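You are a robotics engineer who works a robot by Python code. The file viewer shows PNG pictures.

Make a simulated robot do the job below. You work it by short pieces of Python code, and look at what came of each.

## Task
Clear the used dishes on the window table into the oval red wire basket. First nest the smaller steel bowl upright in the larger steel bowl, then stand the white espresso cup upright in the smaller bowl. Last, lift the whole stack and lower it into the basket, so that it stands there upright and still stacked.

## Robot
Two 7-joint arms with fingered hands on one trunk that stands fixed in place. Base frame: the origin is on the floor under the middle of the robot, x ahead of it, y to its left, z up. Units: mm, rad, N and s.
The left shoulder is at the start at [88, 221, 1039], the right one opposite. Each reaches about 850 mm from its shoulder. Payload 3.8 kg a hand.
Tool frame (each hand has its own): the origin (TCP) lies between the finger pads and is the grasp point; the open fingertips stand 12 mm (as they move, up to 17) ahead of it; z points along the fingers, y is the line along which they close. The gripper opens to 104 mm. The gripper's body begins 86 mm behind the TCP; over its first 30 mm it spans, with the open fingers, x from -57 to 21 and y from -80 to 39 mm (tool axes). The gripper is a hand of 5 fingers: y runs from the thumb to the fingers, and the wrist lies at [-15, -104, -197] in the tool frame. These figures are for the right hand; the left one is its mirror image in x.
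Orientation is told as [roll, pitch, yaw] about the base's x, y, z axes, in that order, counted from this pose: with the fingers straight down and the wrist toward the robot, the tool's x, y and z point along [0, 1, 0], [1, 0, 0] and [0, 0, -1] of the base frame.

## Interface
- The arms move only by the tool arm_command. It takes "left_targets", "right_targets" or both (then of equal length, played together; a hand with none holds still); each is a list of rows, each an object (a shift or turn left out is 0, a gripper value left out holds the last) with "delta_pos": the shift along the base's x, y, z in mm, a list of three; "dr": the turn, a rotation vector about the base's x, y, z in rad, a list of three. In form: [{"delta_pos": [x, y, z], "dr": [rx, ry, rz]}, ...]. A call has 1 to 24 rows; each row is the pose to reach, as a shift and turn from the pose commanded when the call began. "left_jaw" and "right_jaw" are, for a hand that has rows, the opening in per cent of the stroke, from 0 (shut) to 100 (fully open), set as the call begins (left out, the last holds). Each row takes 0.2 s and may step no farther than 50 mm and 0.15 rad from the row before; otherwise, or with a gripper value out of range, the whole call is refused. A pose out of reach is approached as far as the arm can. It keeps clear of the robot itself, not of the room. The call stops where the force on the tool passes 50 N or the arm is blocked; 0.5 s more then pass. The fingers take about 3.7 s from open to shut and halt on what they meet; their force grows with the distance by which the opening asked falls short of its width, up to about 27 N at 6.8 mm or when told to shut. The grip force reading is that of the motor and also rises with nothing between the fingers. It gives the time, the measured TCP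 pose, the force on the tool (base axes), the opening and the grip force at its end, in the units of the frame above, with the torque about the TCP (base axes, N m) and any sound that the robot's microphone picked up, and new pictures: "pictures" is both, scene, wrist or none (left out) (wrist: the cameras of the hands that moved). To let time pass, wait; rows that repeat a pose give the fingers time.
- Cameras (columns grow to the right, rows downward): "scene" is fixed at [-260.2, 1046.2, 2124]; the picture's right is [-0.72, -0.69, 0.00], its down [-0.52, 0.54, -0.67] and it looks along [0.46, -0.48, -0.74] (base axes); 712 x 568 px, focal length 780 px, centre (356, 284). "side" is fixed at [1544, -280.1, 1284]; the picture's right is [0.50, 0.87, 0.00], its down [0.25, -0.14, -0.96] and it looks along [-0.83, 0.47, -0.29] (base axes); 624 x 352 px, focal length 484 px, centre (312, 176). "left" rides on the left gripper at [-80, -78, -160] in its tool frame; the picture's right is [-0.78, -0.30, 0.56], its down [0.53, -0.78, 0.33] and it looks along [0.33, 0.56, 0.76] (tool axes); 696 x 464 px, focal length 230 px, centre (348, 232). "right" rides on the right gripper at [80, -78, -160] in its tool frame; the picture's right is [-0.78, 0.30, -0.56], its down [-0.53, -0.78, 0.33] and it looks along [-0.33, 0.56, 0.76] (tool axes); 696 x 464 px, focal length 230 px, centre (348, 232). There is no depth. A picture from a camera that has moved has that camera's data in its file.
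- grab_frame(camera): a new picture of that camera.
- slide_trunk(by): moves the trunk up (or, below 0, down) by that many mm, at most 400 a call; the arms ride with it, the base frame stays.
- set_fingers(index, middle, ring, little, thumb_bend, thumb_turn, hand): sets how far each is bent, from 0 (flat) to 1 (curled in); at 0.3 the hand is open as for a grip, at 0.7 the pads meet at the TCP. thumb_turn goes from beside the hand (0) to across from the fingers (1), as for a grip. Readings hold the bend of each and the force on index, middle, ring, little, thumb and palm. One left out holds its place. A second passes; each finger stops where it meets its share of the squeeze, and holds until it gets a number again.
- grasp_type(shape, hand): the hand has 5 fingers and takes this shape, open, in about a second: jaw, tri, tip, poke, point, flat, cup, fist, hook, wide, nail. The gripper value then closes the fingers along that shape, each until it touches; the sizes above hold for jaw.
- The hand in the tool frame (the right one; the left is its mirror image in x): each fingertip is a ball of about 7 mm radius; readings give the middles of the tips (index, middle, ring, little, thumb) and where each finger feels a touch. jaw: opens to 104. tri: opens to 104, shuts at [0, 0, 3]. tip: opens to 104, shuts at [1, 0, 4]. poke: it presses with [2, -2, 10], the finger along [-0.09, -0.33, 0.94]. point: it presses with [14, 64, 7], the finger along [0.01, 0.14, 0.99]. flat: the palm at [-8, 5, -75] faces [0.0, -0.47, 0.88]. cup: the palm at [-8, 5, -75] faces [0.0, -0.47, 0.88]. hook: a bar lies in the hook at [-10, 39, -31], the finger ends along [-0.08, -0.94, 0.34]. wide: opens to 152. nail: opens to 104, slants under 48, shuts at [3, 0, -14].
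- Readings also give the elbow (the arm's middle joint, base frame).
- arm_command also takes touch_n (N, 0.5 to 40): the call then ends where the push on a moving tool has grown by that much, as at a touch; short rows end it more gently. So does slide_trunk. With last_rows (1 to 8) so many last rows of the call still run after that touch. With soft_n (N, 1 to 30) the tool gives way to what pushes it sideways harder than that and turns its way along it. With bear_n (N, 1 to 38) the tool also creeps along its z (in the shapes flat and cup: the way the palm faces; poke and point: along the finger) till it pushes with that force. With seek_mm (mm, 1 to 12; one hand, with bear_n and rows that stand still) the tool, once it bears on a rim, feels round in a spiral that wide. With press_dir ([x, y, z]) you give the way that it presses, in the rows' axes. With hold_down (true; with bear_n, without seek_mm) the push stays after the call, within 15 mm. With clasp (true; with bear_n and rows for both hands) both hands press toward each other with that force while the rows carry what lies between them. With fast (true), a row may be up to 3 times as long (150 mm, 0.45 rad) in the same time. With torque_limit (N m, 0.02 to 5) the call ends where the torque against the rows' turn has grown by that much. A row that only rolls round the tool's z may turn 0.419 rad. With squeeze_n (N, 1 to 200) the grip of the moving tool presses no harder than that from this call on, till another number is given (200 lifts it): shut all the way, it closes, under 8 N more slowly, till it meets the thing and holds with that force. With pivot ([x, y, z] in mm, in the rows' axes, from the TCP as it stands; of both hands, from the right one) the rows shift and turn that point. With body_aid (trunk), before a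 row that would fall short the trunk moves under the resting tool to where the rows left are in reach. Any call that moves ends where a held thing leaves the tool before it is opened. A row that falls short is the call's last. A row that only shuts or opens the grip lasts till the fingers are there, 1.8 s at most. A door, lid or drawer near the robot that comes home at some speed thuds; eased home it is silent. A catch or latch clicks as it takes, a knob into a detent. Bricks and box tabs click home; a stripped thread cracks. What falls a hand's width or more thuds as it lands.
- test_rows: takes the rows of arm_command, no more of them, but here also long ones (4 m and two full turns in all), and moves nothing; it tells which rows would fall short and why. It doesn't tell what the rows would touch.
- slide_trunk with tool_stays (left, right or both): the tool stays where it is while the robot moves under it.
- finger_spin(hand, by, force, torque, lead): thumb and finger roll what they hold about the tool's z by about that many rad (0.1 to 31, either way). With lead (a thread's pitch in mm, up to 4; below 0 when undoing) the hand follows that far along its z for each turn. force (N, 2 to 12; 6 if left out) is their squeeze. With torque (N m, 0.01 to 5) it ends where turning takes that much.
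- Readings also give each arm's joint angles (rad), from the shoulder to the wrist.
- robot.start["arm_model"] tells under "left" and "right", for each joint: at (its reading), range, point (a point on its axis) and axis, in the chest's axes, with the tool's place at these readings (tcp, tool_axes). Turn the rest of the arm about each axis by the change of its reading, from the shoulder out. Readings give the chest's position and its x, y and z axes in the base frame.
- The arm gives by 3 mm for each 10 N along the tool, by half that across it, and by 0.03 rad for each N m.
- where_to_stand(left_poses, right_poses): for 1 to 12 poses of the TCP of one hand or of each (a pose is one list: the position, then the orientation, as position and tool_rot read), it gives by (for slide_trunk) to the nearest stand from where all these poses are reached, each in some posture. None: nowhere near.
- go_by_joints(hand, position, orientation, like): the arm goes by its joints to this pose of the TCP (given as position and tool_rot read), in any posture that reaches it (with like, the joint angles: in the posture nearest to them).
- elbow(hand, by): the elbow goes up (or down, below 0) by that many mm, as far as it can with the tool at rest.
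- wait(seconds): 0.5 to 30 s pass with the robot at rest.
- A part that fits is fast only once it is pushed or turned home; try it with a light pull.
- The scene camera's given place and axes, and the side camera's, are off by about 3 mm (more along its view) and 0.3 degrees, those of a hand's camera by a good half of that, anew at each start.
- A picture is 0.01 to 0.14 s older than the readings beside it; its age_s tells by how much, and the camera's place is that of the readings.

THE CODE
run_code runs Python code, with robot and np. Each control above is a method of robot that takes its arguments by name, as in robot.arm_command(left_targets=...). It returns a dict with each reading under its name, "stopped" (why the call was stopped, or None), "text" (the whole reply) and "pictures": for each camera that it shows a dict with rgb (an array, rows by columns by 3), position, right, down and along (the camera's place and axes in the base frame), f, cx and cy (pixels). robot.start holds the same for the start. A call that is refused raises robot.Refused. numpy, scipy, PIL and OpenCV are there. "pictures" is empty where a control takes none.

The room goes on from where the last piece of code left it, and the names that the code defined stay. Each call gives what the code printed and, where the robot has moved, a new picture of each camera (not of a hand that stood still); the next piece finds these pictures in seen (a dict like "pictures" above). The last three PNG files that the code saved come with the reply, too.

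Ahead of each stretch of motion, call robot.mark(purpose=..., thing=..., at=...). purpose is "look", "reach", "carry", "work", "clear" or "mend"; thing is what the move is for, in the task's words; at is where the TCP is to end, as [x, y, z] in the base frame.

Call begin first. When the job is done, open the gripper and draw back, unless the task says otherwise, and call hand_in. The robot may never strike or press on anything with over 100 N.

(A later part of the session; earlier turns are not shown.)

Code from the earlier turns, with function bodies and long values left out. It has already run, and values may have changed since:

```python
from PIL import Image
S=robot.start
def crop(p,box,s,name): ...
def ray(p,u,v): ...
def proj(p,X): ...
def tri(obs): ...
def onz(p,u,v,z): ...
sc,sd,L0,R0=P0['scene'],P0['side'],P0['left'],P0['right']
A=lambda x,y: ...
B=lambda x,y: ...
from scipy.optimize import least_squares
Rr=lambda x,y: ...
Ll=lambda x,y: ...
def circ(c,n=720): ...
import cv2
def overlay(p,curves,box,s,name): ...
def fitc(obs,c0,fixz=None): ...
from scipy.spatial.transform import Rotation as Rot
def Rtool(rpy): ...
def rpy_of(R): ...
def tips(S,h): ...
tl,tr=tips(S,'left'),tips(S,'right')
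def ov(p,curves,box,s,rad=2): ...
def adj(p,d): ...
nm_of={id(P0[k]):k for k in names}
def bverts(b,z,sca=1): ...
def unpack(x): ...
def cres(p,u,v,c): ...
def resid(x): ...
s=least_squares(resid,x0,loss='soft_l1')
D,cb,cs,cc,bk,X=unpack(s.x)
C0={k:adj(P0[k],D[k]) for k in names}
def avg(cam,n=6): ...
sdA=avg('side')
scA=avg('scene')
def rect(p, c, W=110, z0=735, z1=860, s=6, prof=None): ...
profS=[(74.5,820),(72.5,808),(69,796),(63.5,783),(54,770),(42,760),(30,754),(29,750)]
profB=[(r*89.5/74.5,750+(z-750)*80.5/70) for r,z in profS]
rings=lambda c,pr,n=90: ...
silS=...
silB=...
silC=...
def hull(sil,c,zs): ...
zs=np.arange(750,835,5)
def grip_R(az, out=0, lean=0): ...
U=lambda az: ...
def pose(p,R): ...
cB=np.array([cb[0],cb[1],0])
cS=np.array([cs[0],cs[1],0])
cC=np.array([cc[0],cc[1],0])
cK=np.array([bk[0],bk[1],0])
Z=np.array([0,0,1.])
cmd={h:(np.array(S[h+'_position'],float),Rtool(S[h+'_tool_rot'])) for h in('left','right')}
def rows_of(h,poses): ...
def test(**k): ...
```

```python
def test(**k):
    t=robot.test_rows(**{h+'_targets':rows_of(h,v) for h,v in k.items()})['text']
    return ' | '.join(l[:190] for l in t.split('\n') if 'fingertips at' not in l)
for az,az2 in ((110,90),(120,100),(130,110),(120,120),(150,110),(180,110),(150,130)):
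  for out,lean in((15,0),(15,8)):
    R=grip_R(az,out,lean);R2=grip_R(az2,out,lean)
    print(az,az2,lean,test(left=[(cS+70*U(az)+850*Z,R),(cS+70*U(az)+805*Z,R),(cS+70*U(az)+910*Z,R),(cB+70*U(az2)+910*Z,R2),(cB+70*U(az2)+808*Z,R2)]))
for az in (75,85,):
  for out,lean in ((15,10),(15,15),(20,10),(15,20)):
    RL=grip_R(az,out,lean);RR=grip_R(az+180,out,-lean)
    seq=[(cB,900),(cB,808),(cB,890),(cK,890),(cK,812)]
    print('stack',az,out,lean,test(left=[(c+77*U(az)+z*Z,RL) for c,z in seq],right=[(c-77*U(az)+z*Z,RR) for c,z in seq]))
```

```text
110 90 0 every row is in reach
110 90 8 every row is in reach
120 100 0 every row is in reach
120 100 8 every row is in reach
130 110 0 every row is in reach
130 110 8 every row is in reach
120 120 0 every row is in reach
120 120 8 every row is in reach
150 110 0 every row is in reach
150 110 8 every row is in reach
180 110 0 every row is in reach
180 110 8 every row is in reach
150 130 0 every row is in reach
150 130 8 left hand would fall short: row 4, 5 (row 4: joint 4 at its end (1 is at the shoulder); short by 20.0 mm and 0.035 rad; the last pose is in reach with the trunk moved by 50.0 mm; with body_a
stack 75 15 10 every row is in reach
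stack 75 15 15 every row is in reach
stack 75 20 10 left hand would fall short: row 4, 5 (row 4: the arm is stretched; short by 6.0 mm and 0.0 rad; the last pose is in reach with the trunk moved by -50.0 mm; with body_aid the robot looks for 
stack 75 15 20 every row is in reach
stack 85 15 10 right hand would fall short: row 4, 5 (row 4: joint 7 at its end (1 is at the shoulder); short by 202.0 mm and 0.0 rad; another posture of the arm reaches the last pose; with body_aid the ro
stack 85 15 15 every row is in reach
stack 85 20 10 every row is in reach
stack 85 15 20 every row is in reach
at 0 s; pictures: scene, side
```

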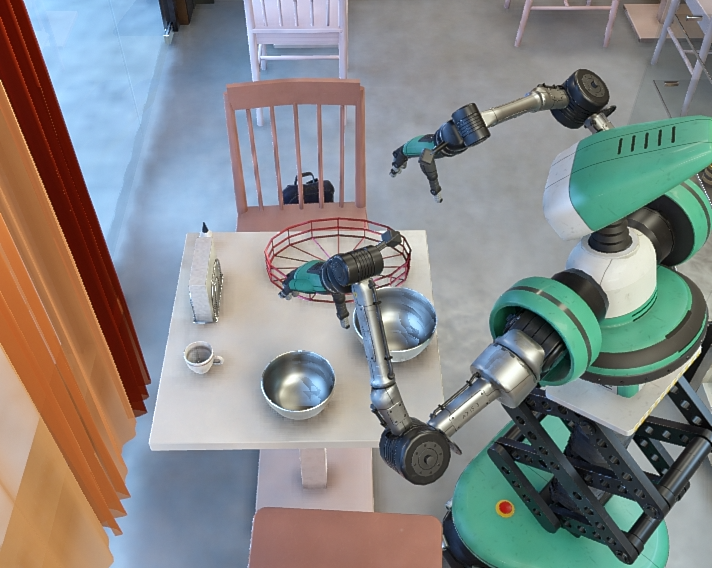

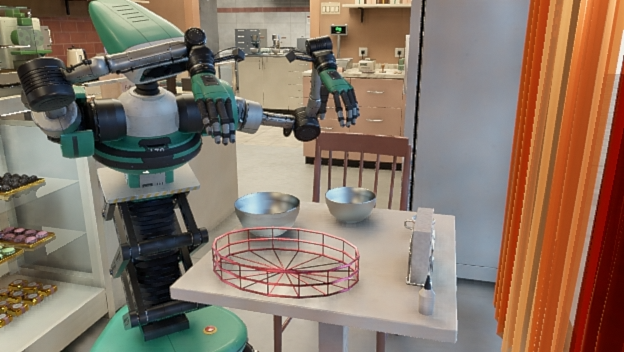

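```python
from scipy.spatial.transform import Slerp
def bez(P,n=400):
    P=np.array(P,float);t=np.linspace(0,1,n)[:,None];from math import comb
    m=len(P)-1;return sum(comb(m,i)*t**i*(1-t)**(m-i)*P[i] for i in range(m+1))
def ease(t,a=.25):
    t=np.clip(t,0,1);v=1/(1-a)
    return np.where(t<a,v*t*t/(2*a),np.where(t>1-a,1-v*(1-t)**2/(2*a),v*(t-a/2)))
def path(h,ctrl,R1,n,rs=(0,1),curve=None):
    p0,Ra=cmd[h];C=bez([p0]+list(ctrl)) if curve is None else curve
    L=np.r_[0,np.cumsum(np.linalg.norm(np.diff(C,axis=0),axis=1))]+np.arange(len(C))*1e-9
    t=np.arange(1,n+1)/n;s=ease(t)*L[-1]
    ps=np.stack([np.interp(s,L,C[:,i]) for i in range(3)],1)
    Rs=Slerp([0,1],Rot.from_matrix([Ra,R1]))(ease((t-rs[0])/(rs[1]-rs[0]))).as_matrix()
    return list(zip(ps,Rs))
def steps(h,ps):
    a=[cmd[h]]+ps
    return round(max(np.linalg.norm(a[i+1][0]-a[i][0]) for i in range(len(ps))),1),round(max(Rot.from_matrix(a[i+1][1]@a[i][1].T).magnitude() for i in range(len(ps))),3)
def show(r,hs):
    print('t',r['t'],'stopped',r['stopped'])
    for l in r['text'].split('\n'):
        if any(l.startswith(h) for h in hs) or not l.startswith(('left_','right_','t:','chest axes','trunk')):print(l)
def go(left=None,right=None,**k):
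    global last
    a={h:v for h,v in(('left',left),('right',right)) if v is not None}
    r=robot.arm_command(**{h+'_targets':rows_of(h,v) for h,v in a.items()},**k)
    for h,v in a.items():
        cmd[h]=(np.array(v[-1][0],float),v[-1][1]) if not r['stopped'] else (np.array(r[h+'_position'],float),Rtool(r[h+'_tool_rot']))
    last=r;show(r,a.keys());return r
Rg=grip_R(135,13,-4)
tang=grip_R(135)[:,0]
pg=cS+69.3*U(135)-10*tang+808.5*Z
ps=path('left',[pg-110*Rg[:,2],pg-60*Rg[:,2],pg],Rg,14,(0,.75))
print(pg,steps('left',ps),test(left=ps))
robot.mark(purpose='reach',thing='smaller steel bowl',at=pg.tolist())
r=go(left=ps,left_jaw=32)
```

```text
[386.835 517.962 808.5  ] (np.float64(25.0), 0.105) every row is in reach
t 3.3 stopped None
left_position: [387.3, 518.7, 807.3]
left_tool_rot: [-0.071, -0.228, -0.784]
left_contact_force: [0.4, -0.4, -0.1]
left_torque: [0.02, -0.03, -0.02]
left_gripper_width: 33.4
left_finger_force: 0.1
left_shape: jaw
left_bend: [0.57, 0.57, 0.57, 0.57, 0.57, 1.0]
left_finger forces: [0.0, 0.0, 0.0, 0.0, 0.0, 0.0]
left_fingertips: [[-6.1, 24.4, 4.8], [11.5, 23.4, 4.2], [26.9, 24.6, 0.3], [42.3, 26.7, -12.0], [0.2, -25.2, 2.2]]
left_joint angles: [-0.073, 0.885, 0.89, 1.59, 1.752, -1.676, -1.087]
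left_elbow: [46.1, 461.3, 877.7]
left joints allow a turn about the tool's z of: [1.222, -3.84]
chest position: [49.2, -0.0, 1048.5]
at 3 s; pictures: scene, left, side
```

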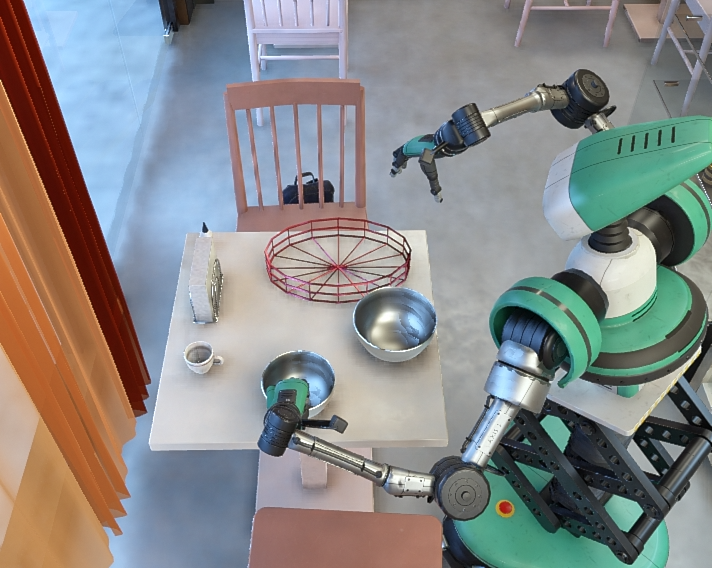

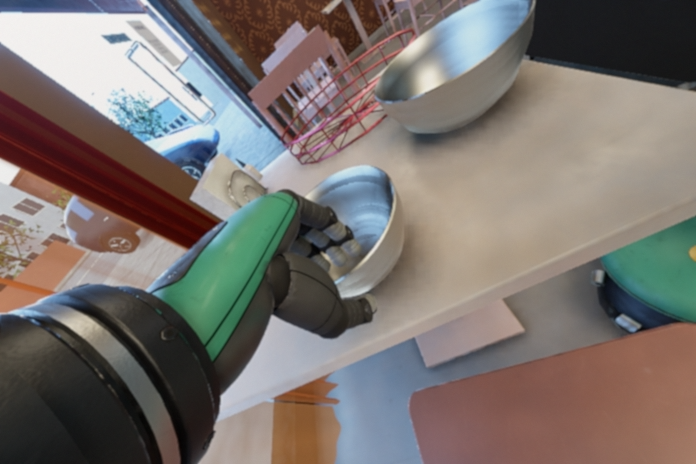

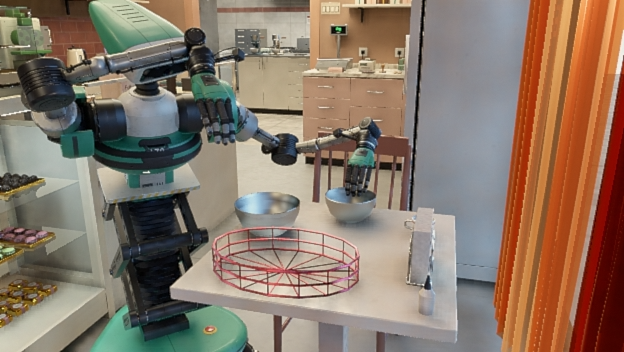

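```python
def cam(k): return adj(seen[k],D[k])
Lc=cam('left')
Image.fromarray(ov(Lc,[circ(cs,90),circ(cb,90),tips(last,'left')],(280,140,440,350),6,2)).save('a.png')
Image.fromarray(ov(Lc,[circ(cb,90),circ([cb[0],cb[1],750,35],40)],(360,0,560,150),6,2)).save('b.png')
L1=Lc
```

```text
at 3 s; pictures: a.png, b.png
```

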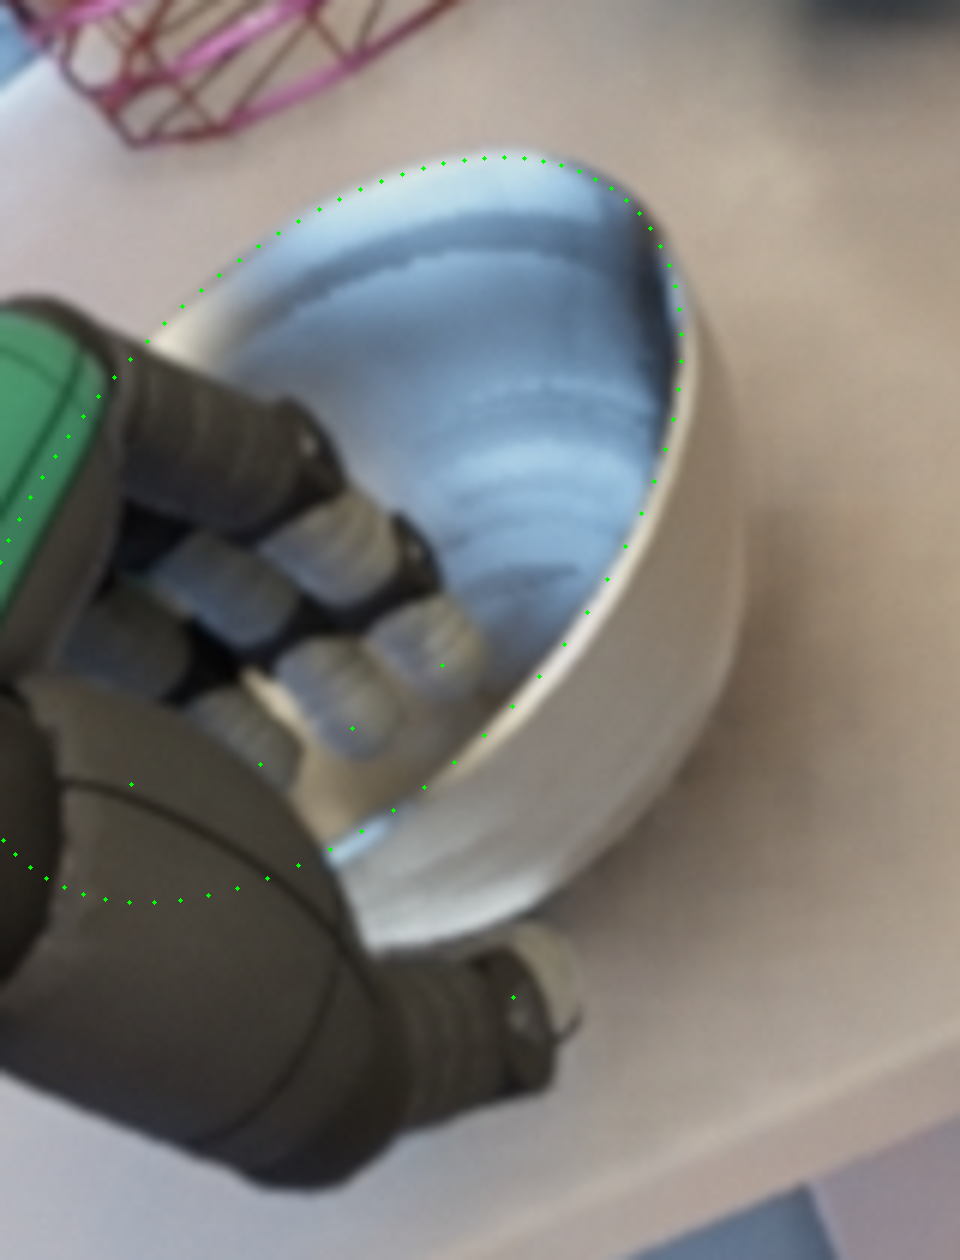

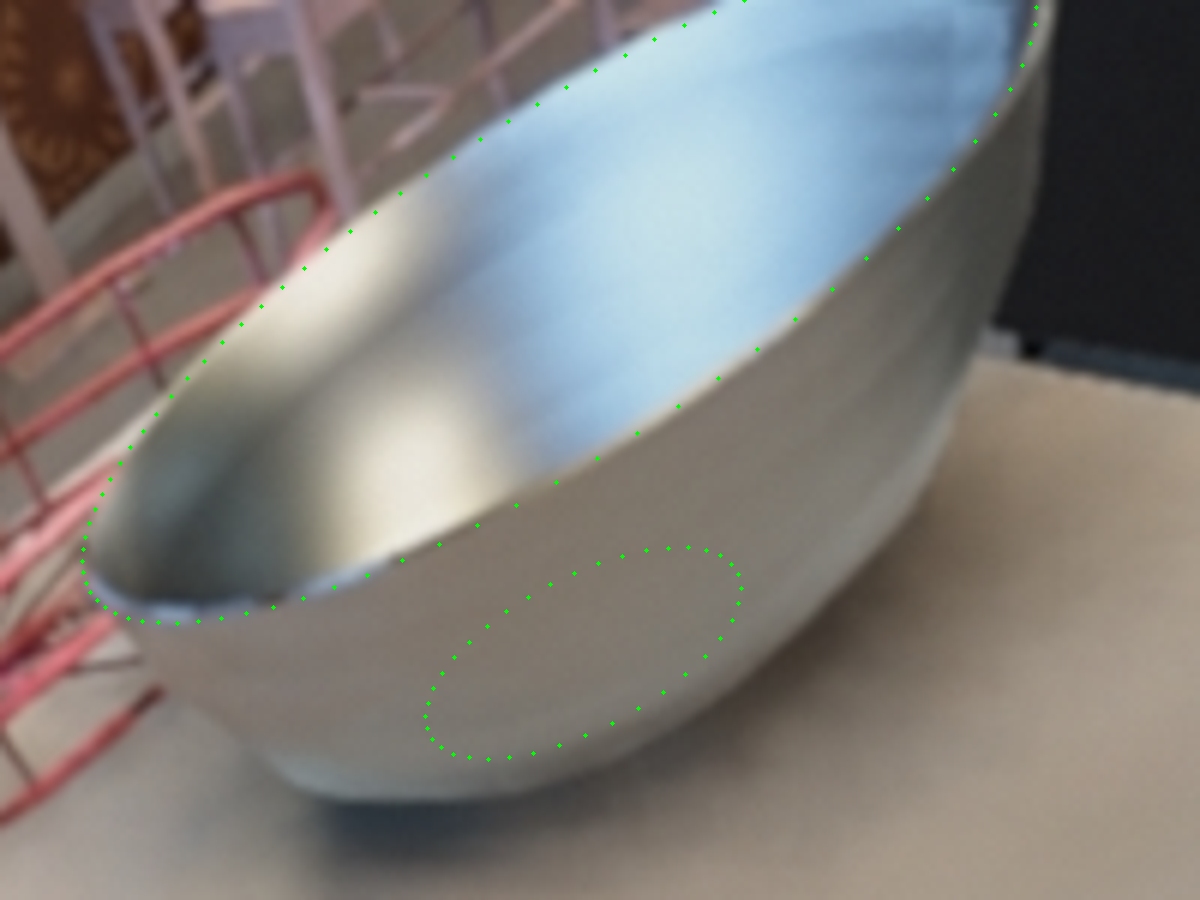

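```python
r=go(left=[cmd['left']],left_jaw=0)
```

```text
t 5.2 stopped None
left_position: [387.2, 518.7, 807.4]
left_tool_rot: [-0.071, -0.227, -0.784]
left_contact_force: [-0.6, -0.4, 0.0]
left_mean force: [-0.06, -0.11, 0.05]
left_torque: [0.04, -0.06, 0.02]
left_gripper_width: 1.4
left_finger_force: 20.9
left_shape: jaw
left_bend: [0.7, 0.72, 0.71, 0.7, 0.68, 1.0]
left_finger forces: [11.2, 1.6, 3.3, 0.7, 16.1, 0.0]
left_fingertips: [[-6.3, 6.9, 4.0], [10.6, 1.5, 1.3], [27.7, 4.5, 0.9], [42.4, 7.7, -11.7], [-1.7, -7.5, 2.1]]
left_touch: [[-7.4, 3.4, 4.3], [11.4, -2.8, 1.3], [28.4, -1.2, 0.7], [44.7, 2.7, -13.7], [0.9, -3.4, 3.2]]
left_joint angles: [-0.075, 0.885, 0.89, 1.592, 1.751, -1.676, -1.089]
left_elbow: [46.1, 461.3, 877.7]
left joints allow a turn about the tool's z of: [1.222, -3.84]
chest position: [49.3, -0.1, 1048.5]
at 5 s; pictures: scene, left, side
```

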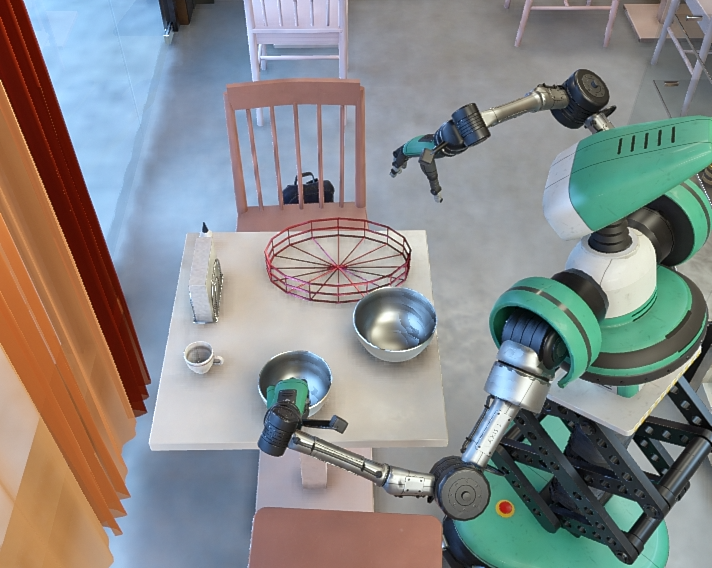

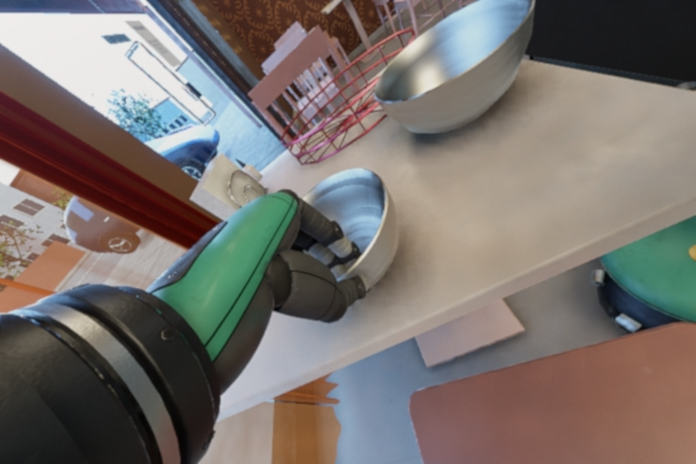

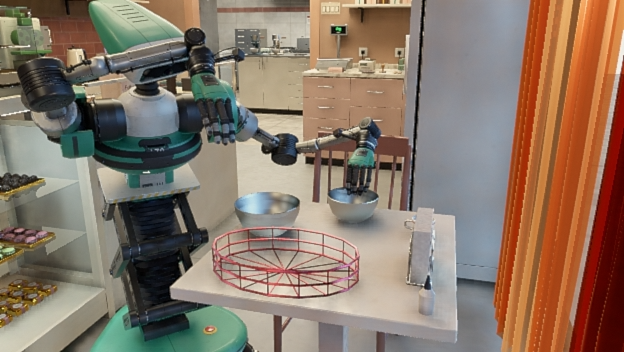

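```python
robot.mark(purpose='carry',thing='smaller steel bowl',at=(cB+66*U(115)+818*Z).tolist())
ps=path('left',[pg+45*Z],Rg,5)
r=go(left=ps)
```

```text
t 6.7 stopped None
left_position: [386.8, 517.8, 852.6]
left_tool_rot: [-0.071, -0.224, -0.784]
left_contact_force: [-0.6, 0.5, -2.8]
left_torque: [0.04, 0.08, -0.01]
left_gripper_width: 0.1
left_finger_force: 26.8
left_shape: jaw
left_bend: [0.69, 0.72, 0.71, 0.7, 0.68, 1.0]
left_finger forces: [19.5, 3.9, 2.8, 1.7, 25.6, 0.0]
left_fingertips: [[-6.3, 6.9, 4.0], [11.1, 1.9, 2.4], [26.9, 3.3, -0.2], [42.3, 7.8, -12.0], [-3.1, -7.2, 1.1]]
left_touch: [[-6.9, 4.0, 2.4], [11.2, -2.7, 0.0], [26.9, -2.4, -1.1], [42.9, 3.5, -12.9], [-0.7, -3.4, 2.0]]
left_joint angles: [-0.052, 0.941, 0.942, 1.614, 1.787, -1.731, -0.997]
left_elbow: [52.2, 470.3, 889.4]
left joints allow a turn about the tool's z of: [1.047, -2.967]
chest position: [49.4, 0.1, 1048.4]
at 7 s; pictures: scene, left, side
```

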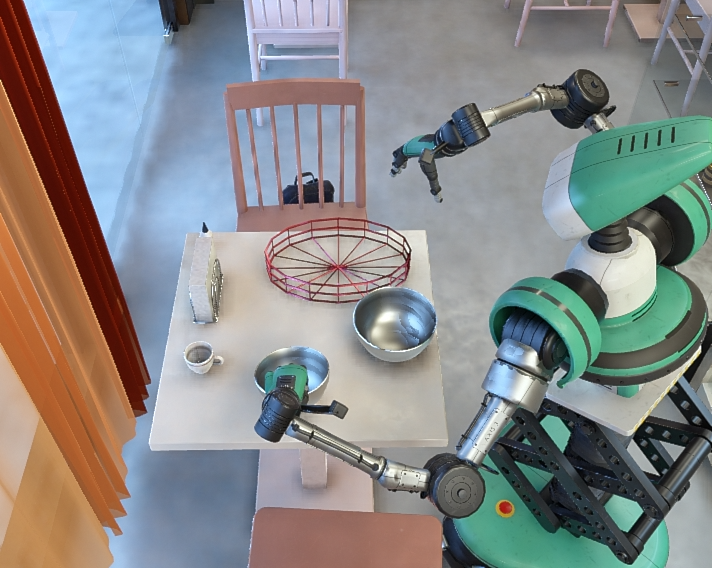

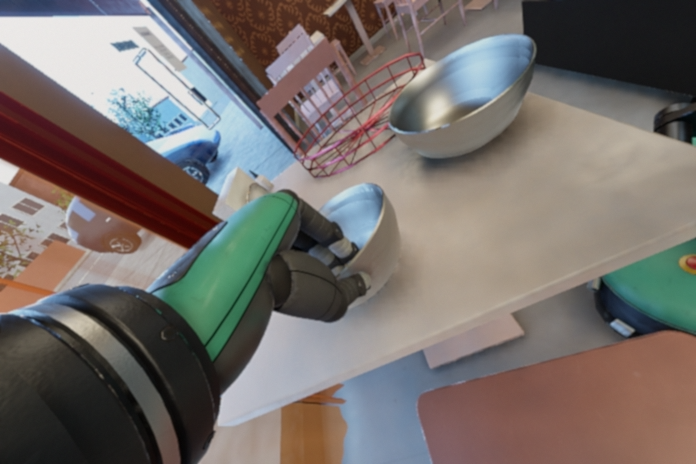

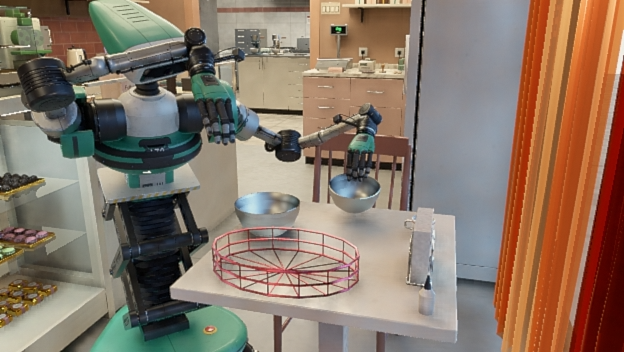

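```python
Lc,scC,sdC=cam('left'),cam('scene'),cam('side')
Image.fromarray(ov(Lc,[],(300,160,420,320),7)).save('a.png')
Image.fromarray(np.hstack([ov(scC,[],(245,335,340,415),8),ov(sdC,[],(315,150,395,230),8)])).save('b.png')
```

```text
at 7 s; pictures: a.png, b.png
```

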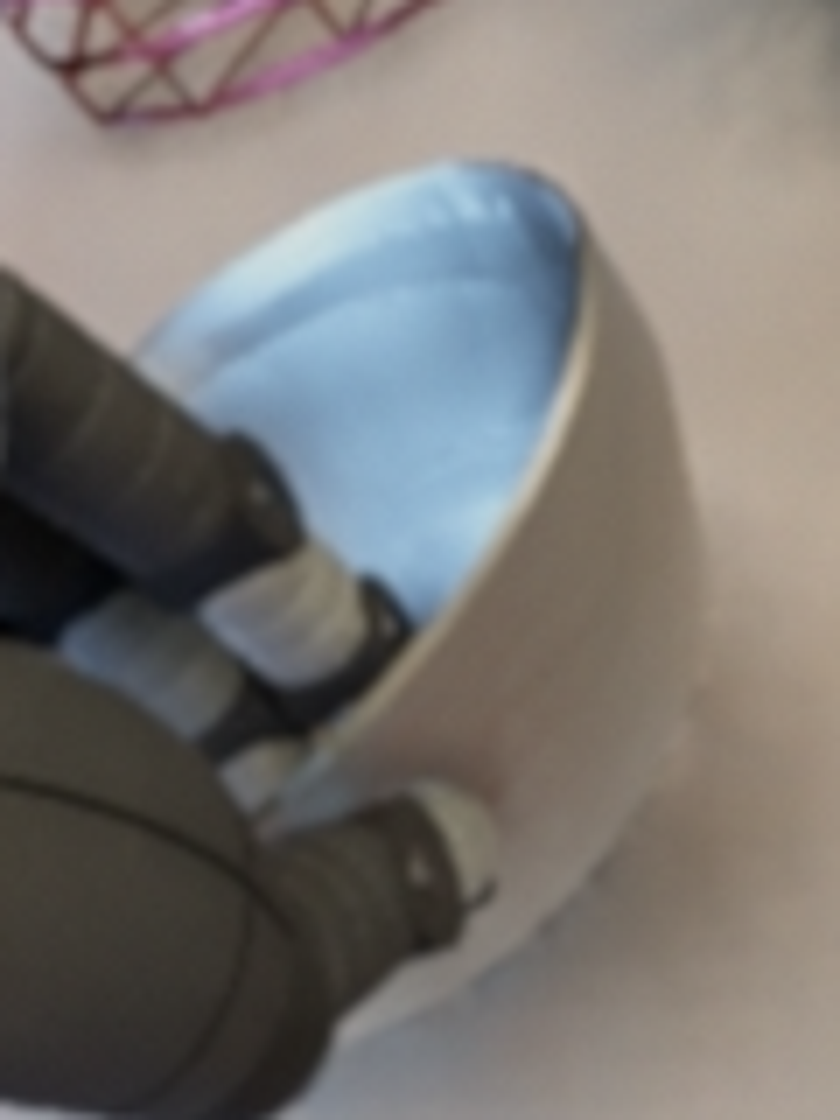

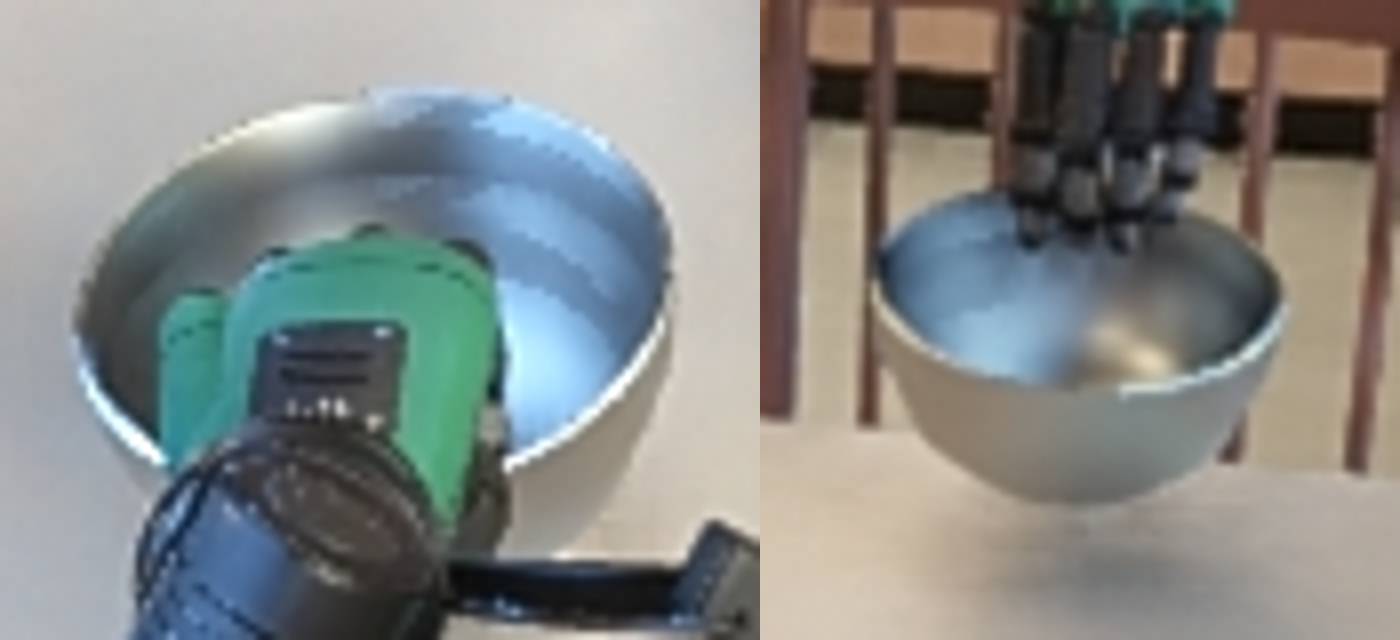

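```python
def nrm(c): n=np.array([c[3],c[4],1.]);return n/np.linalg.norm(n)
def fitt(obs,c0,Rad):
    def res(c):
        n=nrm(c);r=[]
        for p,u,v in obs:
            def f(u,v):
                o,d=ray(p,u,v);X=o+d*((c[:3]-o)@n)/(d@n);return np.linalg.norm(X-c[:3])-Rad
            f0=f(u,v);r.append(f0/(np.hypot(f(u+.1,v)-f0,f(u,v+.1)-f0)/.1))
        return r
    s=least_squares(res,c0,loss='soft_l1');n=nrm(s.x)
    print('centre',s.x[:3],'n',n,'tilt',np.degrees(np.arccos(n[2])).round(1),'toward',np.degrees(np.arctan2(n[1],n[0])).round(0),'res',np.round(s.fun,1))
    return s.x[:3],n
def tcirc(c,n,Rad,k=72):
    a=np.cross(n,[0,1,0]);a/=np.linalg.norm(a);b=np.cross(n,a);t=np.linspace(0,2*np.pi,k)[:,None]
    return c+Rad*(np.cos(t)*a+np.sin(t)*b)
obs=[(Lc,300+x/7,160+y/7) for x,y in [(150,338),(250,250),(350,192),(470,160),(560,185),(590,270),(565,410),(505,535),(430,637),(330,750)]]+\
 [(scC,245+x/8,335+y/8) for x,y in [(76,330),(130,210),(250,122),(430,88),(580,125),(672,260),(620,390),(520,462),(150,455),(95,400)]]+\
 [(sdC,315+(x-760)/8,150+y/8) for x,y in [(872,270),(920,212),(985,191),(1230,230),(1286,295),(1230,365),(1100,392),(950,360)]]
cH,nH=fitt(obs,[440,476,850,.15,-.15],74.3)
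pT,RT=np.array(last['left_position']),Rtool(last['left_tool_rot'])
cT,nT=RT.T@(cH-pT),RT.T@nH;print(cT,nT)
w=tips(last,'left')-cH;print('tip depth',-w@nH,'tip r',np.linalg.norm(w-np.outer(w@nH,nH),axis=1))
```

```text
centre [450.47  483.612 850.672] n [ 0.191 -0.081  0.978] tilt 12.0 toward -23.0 res [-0.8  0.2  0.2  0.1  0.8  0.2  0.3  0.5 -0.2 -0.2  0.7  0.   0.3  0.1 -0.2 -0.8 -0.5 -0.5  0.1  0.6 -0.   0.1  0.1 -0.2  0.2 -0.2  0.  -0.2]
[21.922 67.067 15.741] [ 0.012  0.405 -0.914]
tip depth [13.994 14.344 11.206 -1.594 17.017] tip r [66.02  65.85  64.959 68.519 77.888]
at 7 s; pictures: none, as the robot has not moved
```

```python
def place_pose(Rnow,cT,nT,yaw,tilt,zbase,shift=1.0):
    R1=Rot.from_rotvec([0,0,np.radians(yaw)]).as_matrix()@Rnow
    n=R1@nT;th=np.arccos(n[2]);d=np.r_[n[:2],0]/np.linalg.norm(n[:2]);ax=np.cross(Z,d)
    R1=Rot.from_rotvec(ax*(np.radians(tilt)-th)).as_matrix()@R1
    edge=cB+(30-shift)*d+zbase*Z
    c=edge+Rot.from_rotvec(ax*np.radians(tilt)).apply(-30*d+70.3*Z)
    return c-R1@cT,R1,c,d
pp,Rp,cP,dP=place_pose(cmd['left'][1],cT,nT,-25,9,753)
print(pp,cP,dP,Rp)
p0=cmd['left'][0];pe=pp+22*Z
top=928
m=(p0+pe)/2;m[2]=top
Cv=np.vstack([bez([p0,[p0[0],p0[1],top],m]),bez([m,[pe[0],pe[1],top],[pe[0],pe[1],top-10],pe])[1:]])
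ps=path('left',None,Rp,20,(0.1,.8),curve=Cv)
# clearance of the small bowl from the large one on the way
pS=np.array([(74.3,70.3),(72.7,60),(69.5,48),(65,33),(58.5,20),(52,11),(42,4),(30,0)]);pB=pS*[89.4/74.3,80.5/70.3]
def dens(pr,n=60):
    t=np.linspace(0,len(pr)-1,n);return np.c_[np.interp(t,range(len(pr)),pr[:,0]),np.interp(t,range(len(pr)),pr[:,1])]
def clr(c,n):
    Q=np.vstack([tcirc(c-(70.3-h)*n,n,r_) for r_,h in dens(pS,20)])
    q=np.c_[np.hypot(Q[:,0]-cB[0],Q[:,1]-cB[1]),Q[:,2]-750]
    return np.linalg.norm(q[:,None]-dens(pB)[None],axis=2).min()
cl=[clr(p+R@cT,R@nT) for p,R in ps]
print(np.round(cl),steps('left',ps),test(left=ps))
```

```text
[369.207 278.553 825.309] [412.399 220.609 827.128] [ 0.667 -0.745  0.   ] [[ 0.945  0.325  0.043]
 [ 0.324 -0.907 -0.27 ]
 [-0.049  0.269 -0.962]]
[98. 99. 99. 96. 88. 74. 58. 42. 31. 25. 24. 25. 30. 36. 34. 23. 15. 11.  8.  8.] (np.float64(22.5), 0.042) every row is in reach
at 7 s; pictures: scene, side
```

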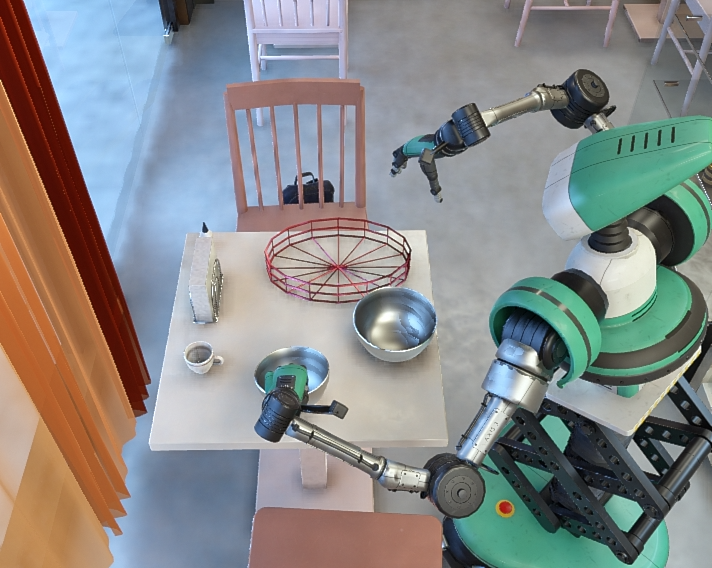

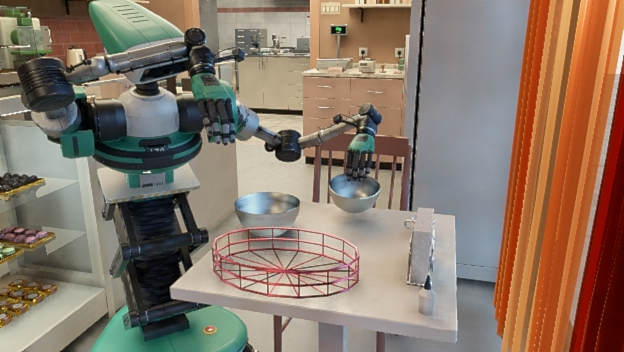

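```python
pe=pp+30*Z-3*dP;top=932
m=(p0+pe)/2;m[2]=top
Cv=np.vstack([bez([p0,[p0[0],p0[1],top],m]),bez([m,[pe[0],pe[1],top],[pe[0],pe[1],top-10],pe])[1:]])
ps=path('left',None,Rp,19,(0.1,.8),curve=Cv)
robot.mark(purpose='carry',thing='smaller steel bowl',at=pp.tolist())
r=go(left=ps)
```

```text
t 10.9 stopped None
left_position: [366.3, 280.0, 856.5]
left_tool_rot: [-0.048, -0.269, -1.225]
left_contact_force: [0.8, -0.3, -1.5]
left_torque: [0.07, 0.04, 0.04]
left_gripper_width: 0.1
left_finger_force: 27.5
left_shape: jaw
left_bend: [0.69, 0.72, 0.71, 0.71, 0.69, 1.0]
left_finger forces: [20.0, 4.1, 3.0, 2.0, 28.0, 0.0]
left_fingertips: [[-6.3, 6.9, 4.0], [10.2, 0.6, 2.4], [26.9, 3.3, -0.2], [42.0, 7.3, -12.1], [-2.1, -7.3, 1.1]]
left_touch: [[-8.1, 4.3, 2.7], [11.8, -4.1, 0.3], [27.0, -2.1, -0.6], [42.0, 2.6, -13.9], [0.4, -3.8, 3.1]]
left_joint angles: [-0.089, 0.862, 0.665, 2.229, 1.899, -1.564, -0.831]
left_elbow: [44.9, 455.9, 867.5]
left joints allow a turn about the tool's z of: [2.618, -0.698]
chest position: [49.1, -0.0, 1049.1]
at 11 s; pictures: scene, left, side
```

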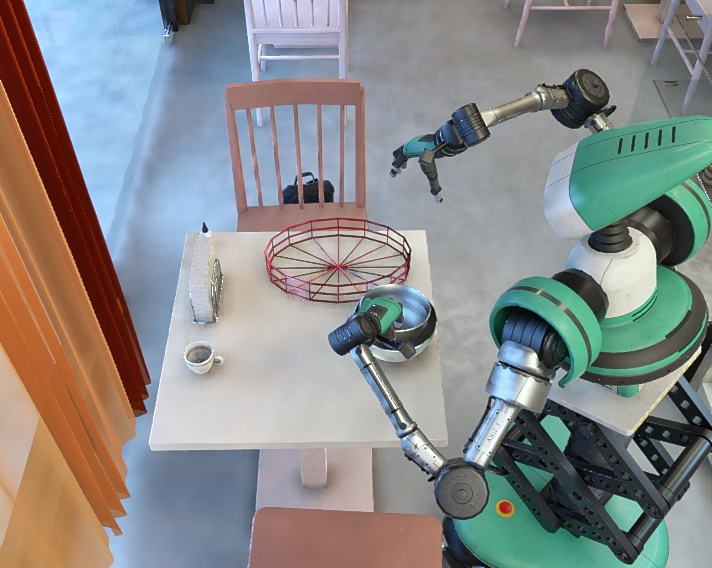

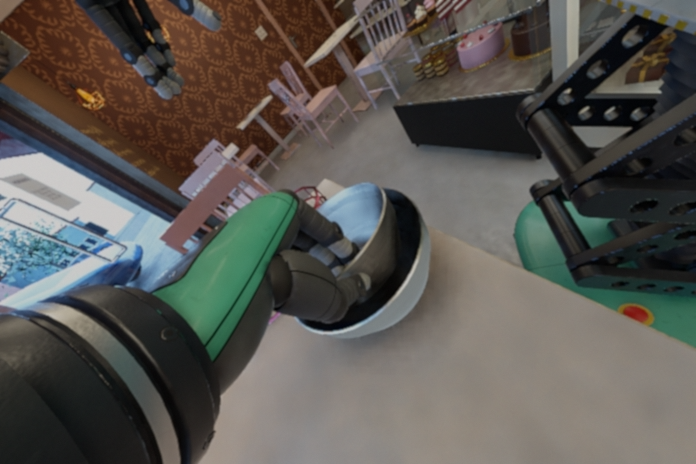

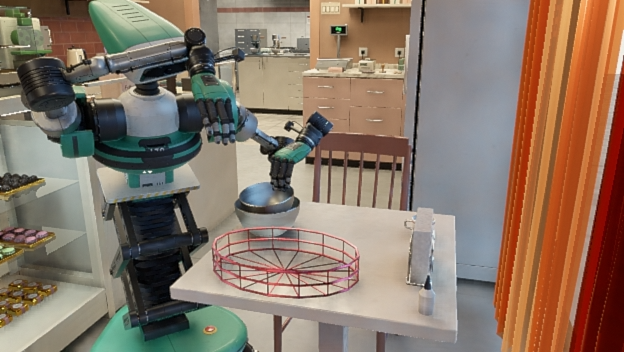

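```python
def tcp(h='left'): return np.array(last[h+'_position']),Rtool(last[h+'_tool_rot'])
def look(cur,box=(270,130,470,350)):
    global Lc,scC,sdC
    Lc,scC,sdC=cam('left'),cam('scene'),cam('side')
    Image.fromarray(ov(Lc,cur,box,5)).save('a.png')
    Image.fromarray(np.hstack([ov(scC,cur,(345,272,445,367),8),ov(sdC,cur,(225,155,310,250),8)])).save('b.png')
pT,RT=tcp();look([tcirc(pT+RT@cT,RT@nT,74.3),circ(cb,60)])
```

```text
at 11 s; pictures: a.png, b.png
```

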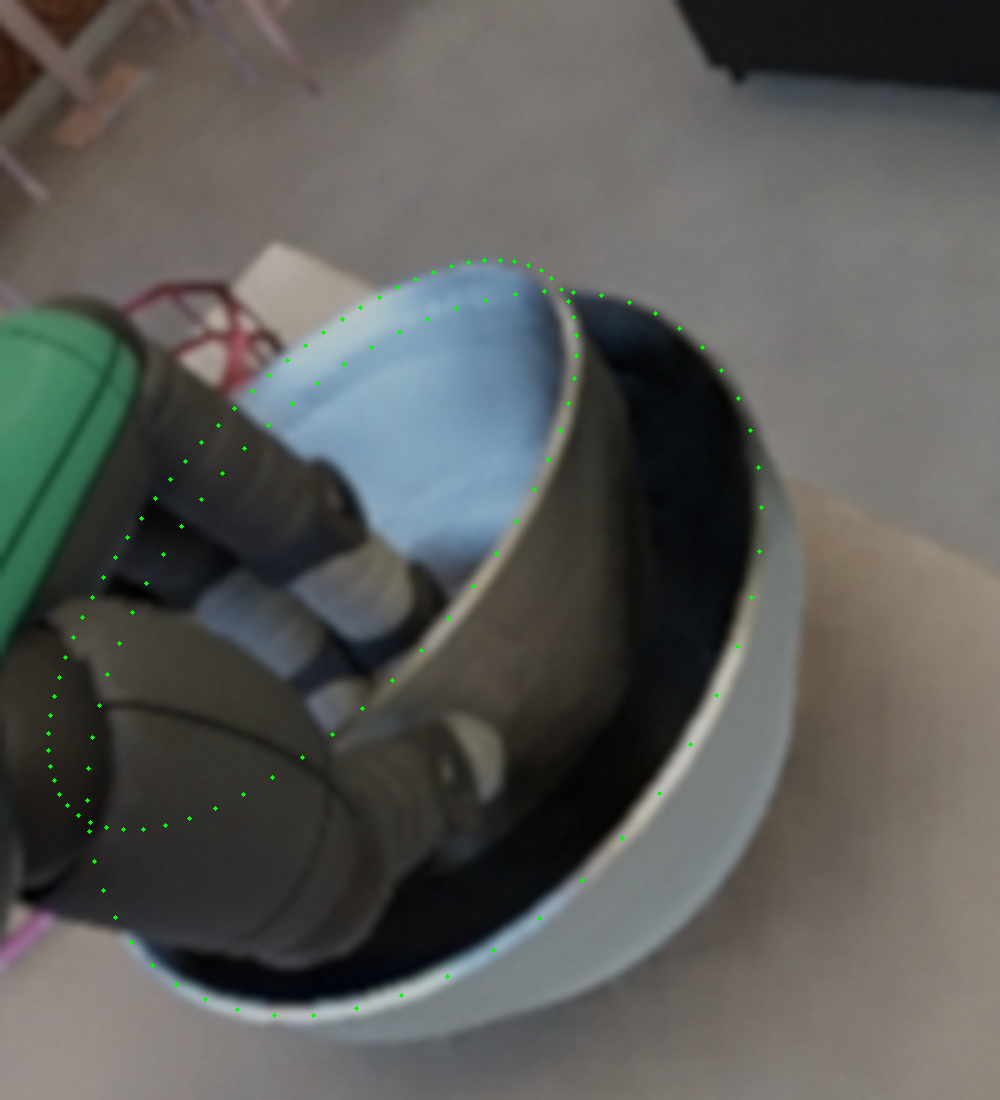

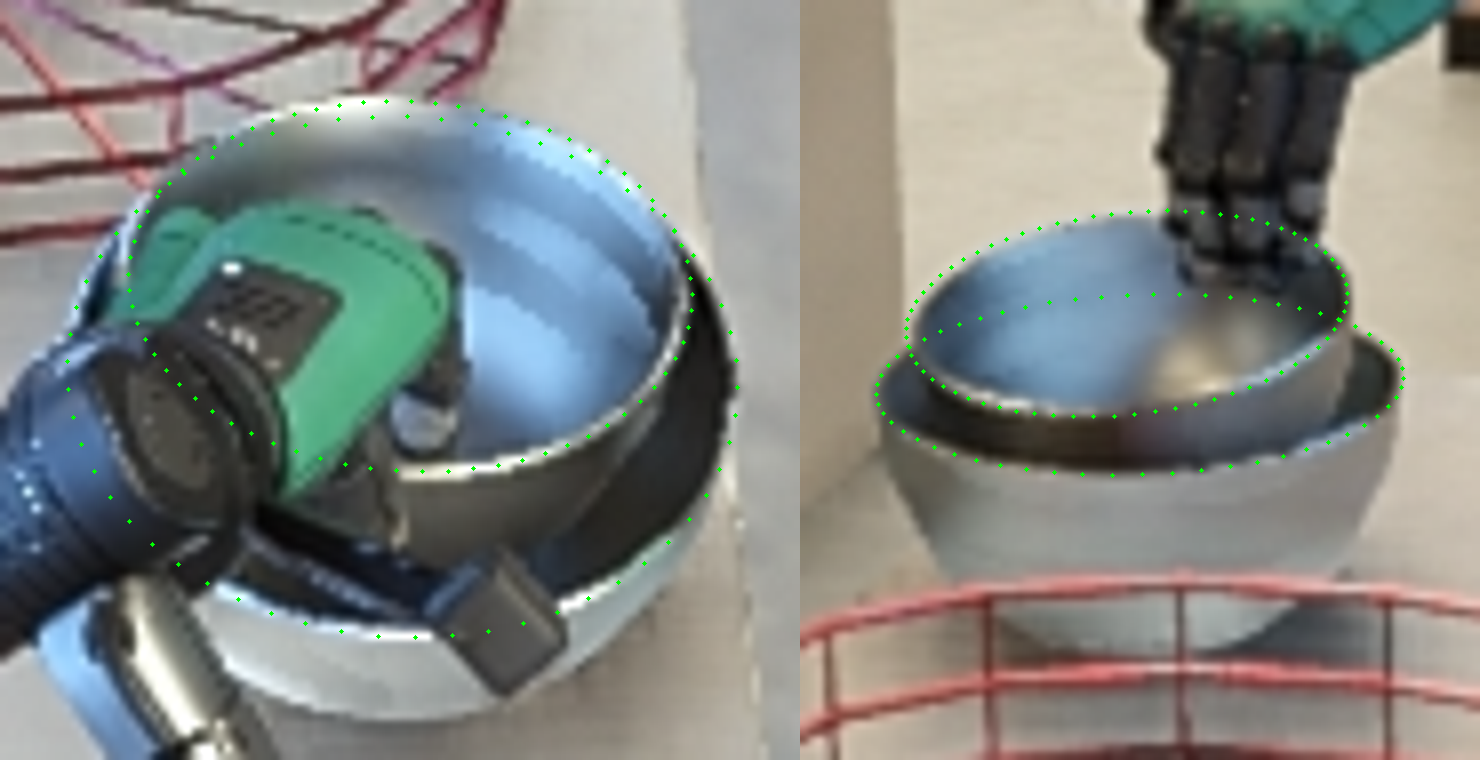

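```python
ps=path('left',[pp-3*Z-0.5*dP],Rp,10)
r=go(left=ps+[ps[-1]],touch_n=2.5)
```

```text
t 13.3 stopped stopped in row 10 (left hand): the force on the tool changed by as much as was asked; the commanded pose now lies on the row's line, as far along as the tool got
left_position: [369.2, 279.5, 828.4]
left_tool_rot: [-0.048, -0.269, -1.227]
left_contact_force: [0.1, 0.1, -1.0]
left_torque: [0.08, 0.01, -0.01]
left_gripper_width: 0.1
left_finger_force: 27.0
left_shape: jaw
left_bend: [0.69, 0.72, 0.71, 0.71, 0.69, 1.0]
left_finger forces: [19.5, 4.3, 3.1, 2.1, 31.1, 0.0]
left_fingertips: [[-6.3, 6.9, 4.0], [9.6, 0.7, 2.0], [26.9, 3.3, -0.2], [40.8, 7.0, -13.3], [-2.1, -7.3, 1.1]]
left_touch: [[-7.6, 2.6, 4.1], [10.0, -4.5, -0.1], [27.1, -2.1, -1.1], [41.6, 1.5, -14.3], [0.4, -4.0, 3.4]]
left_joint angles: [-0.133, 0.841, 0.627, 2.211, 1.857, -1.524, -0.899]
left_elbow: [36.7, 451.8, 862.9]
left joints allow a turn about the tool's z of: [2.618, -0.698]
chest position: [49.3, -0.1, 1048.4]
stopped in row 10 (left hand): the force on the tool changed by as much as was asked; the commanded pose now lies on the row's line, as far along as the tool got
at 13 s; pictures: scene, left, side
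```

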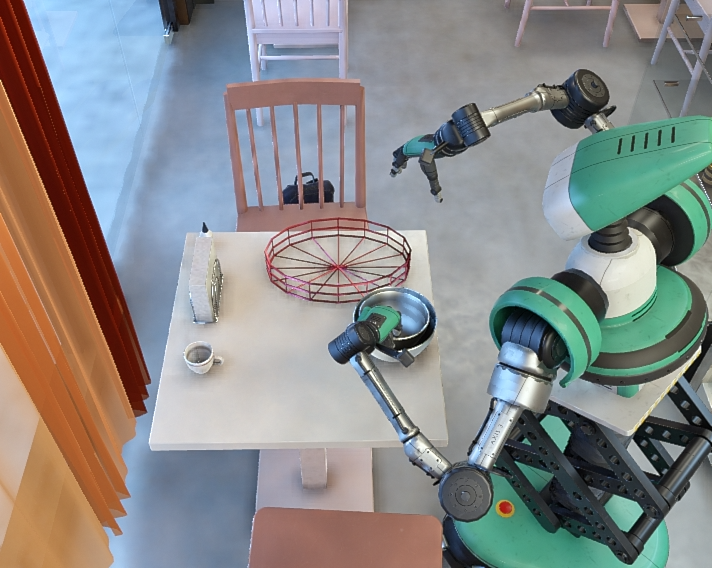

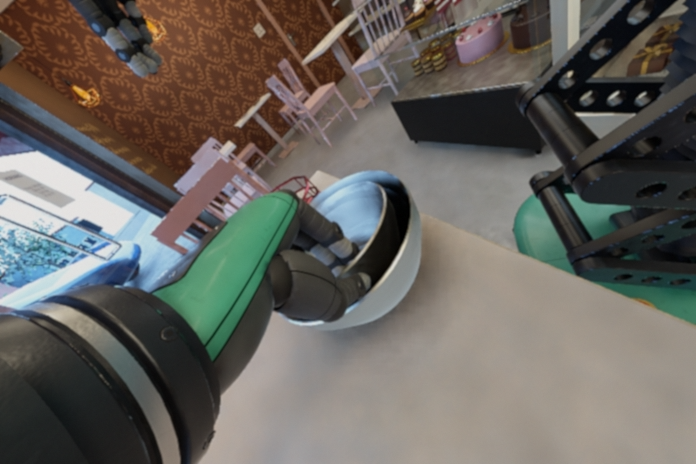

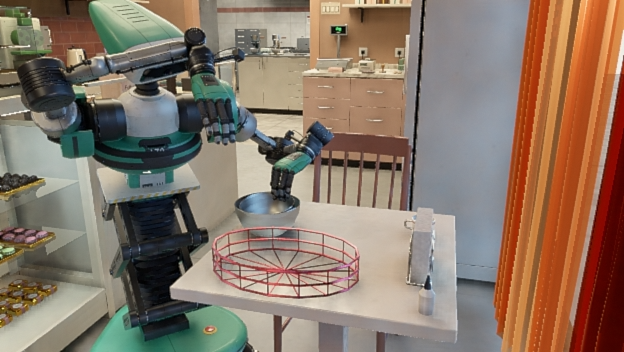

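```python
pT,RT=tcp();look([tcirc(pT+RT@cT,RT@nT,74.3),circ(cb,60)])
```

```text
at 13 s; pictures: a.png, b.png
```

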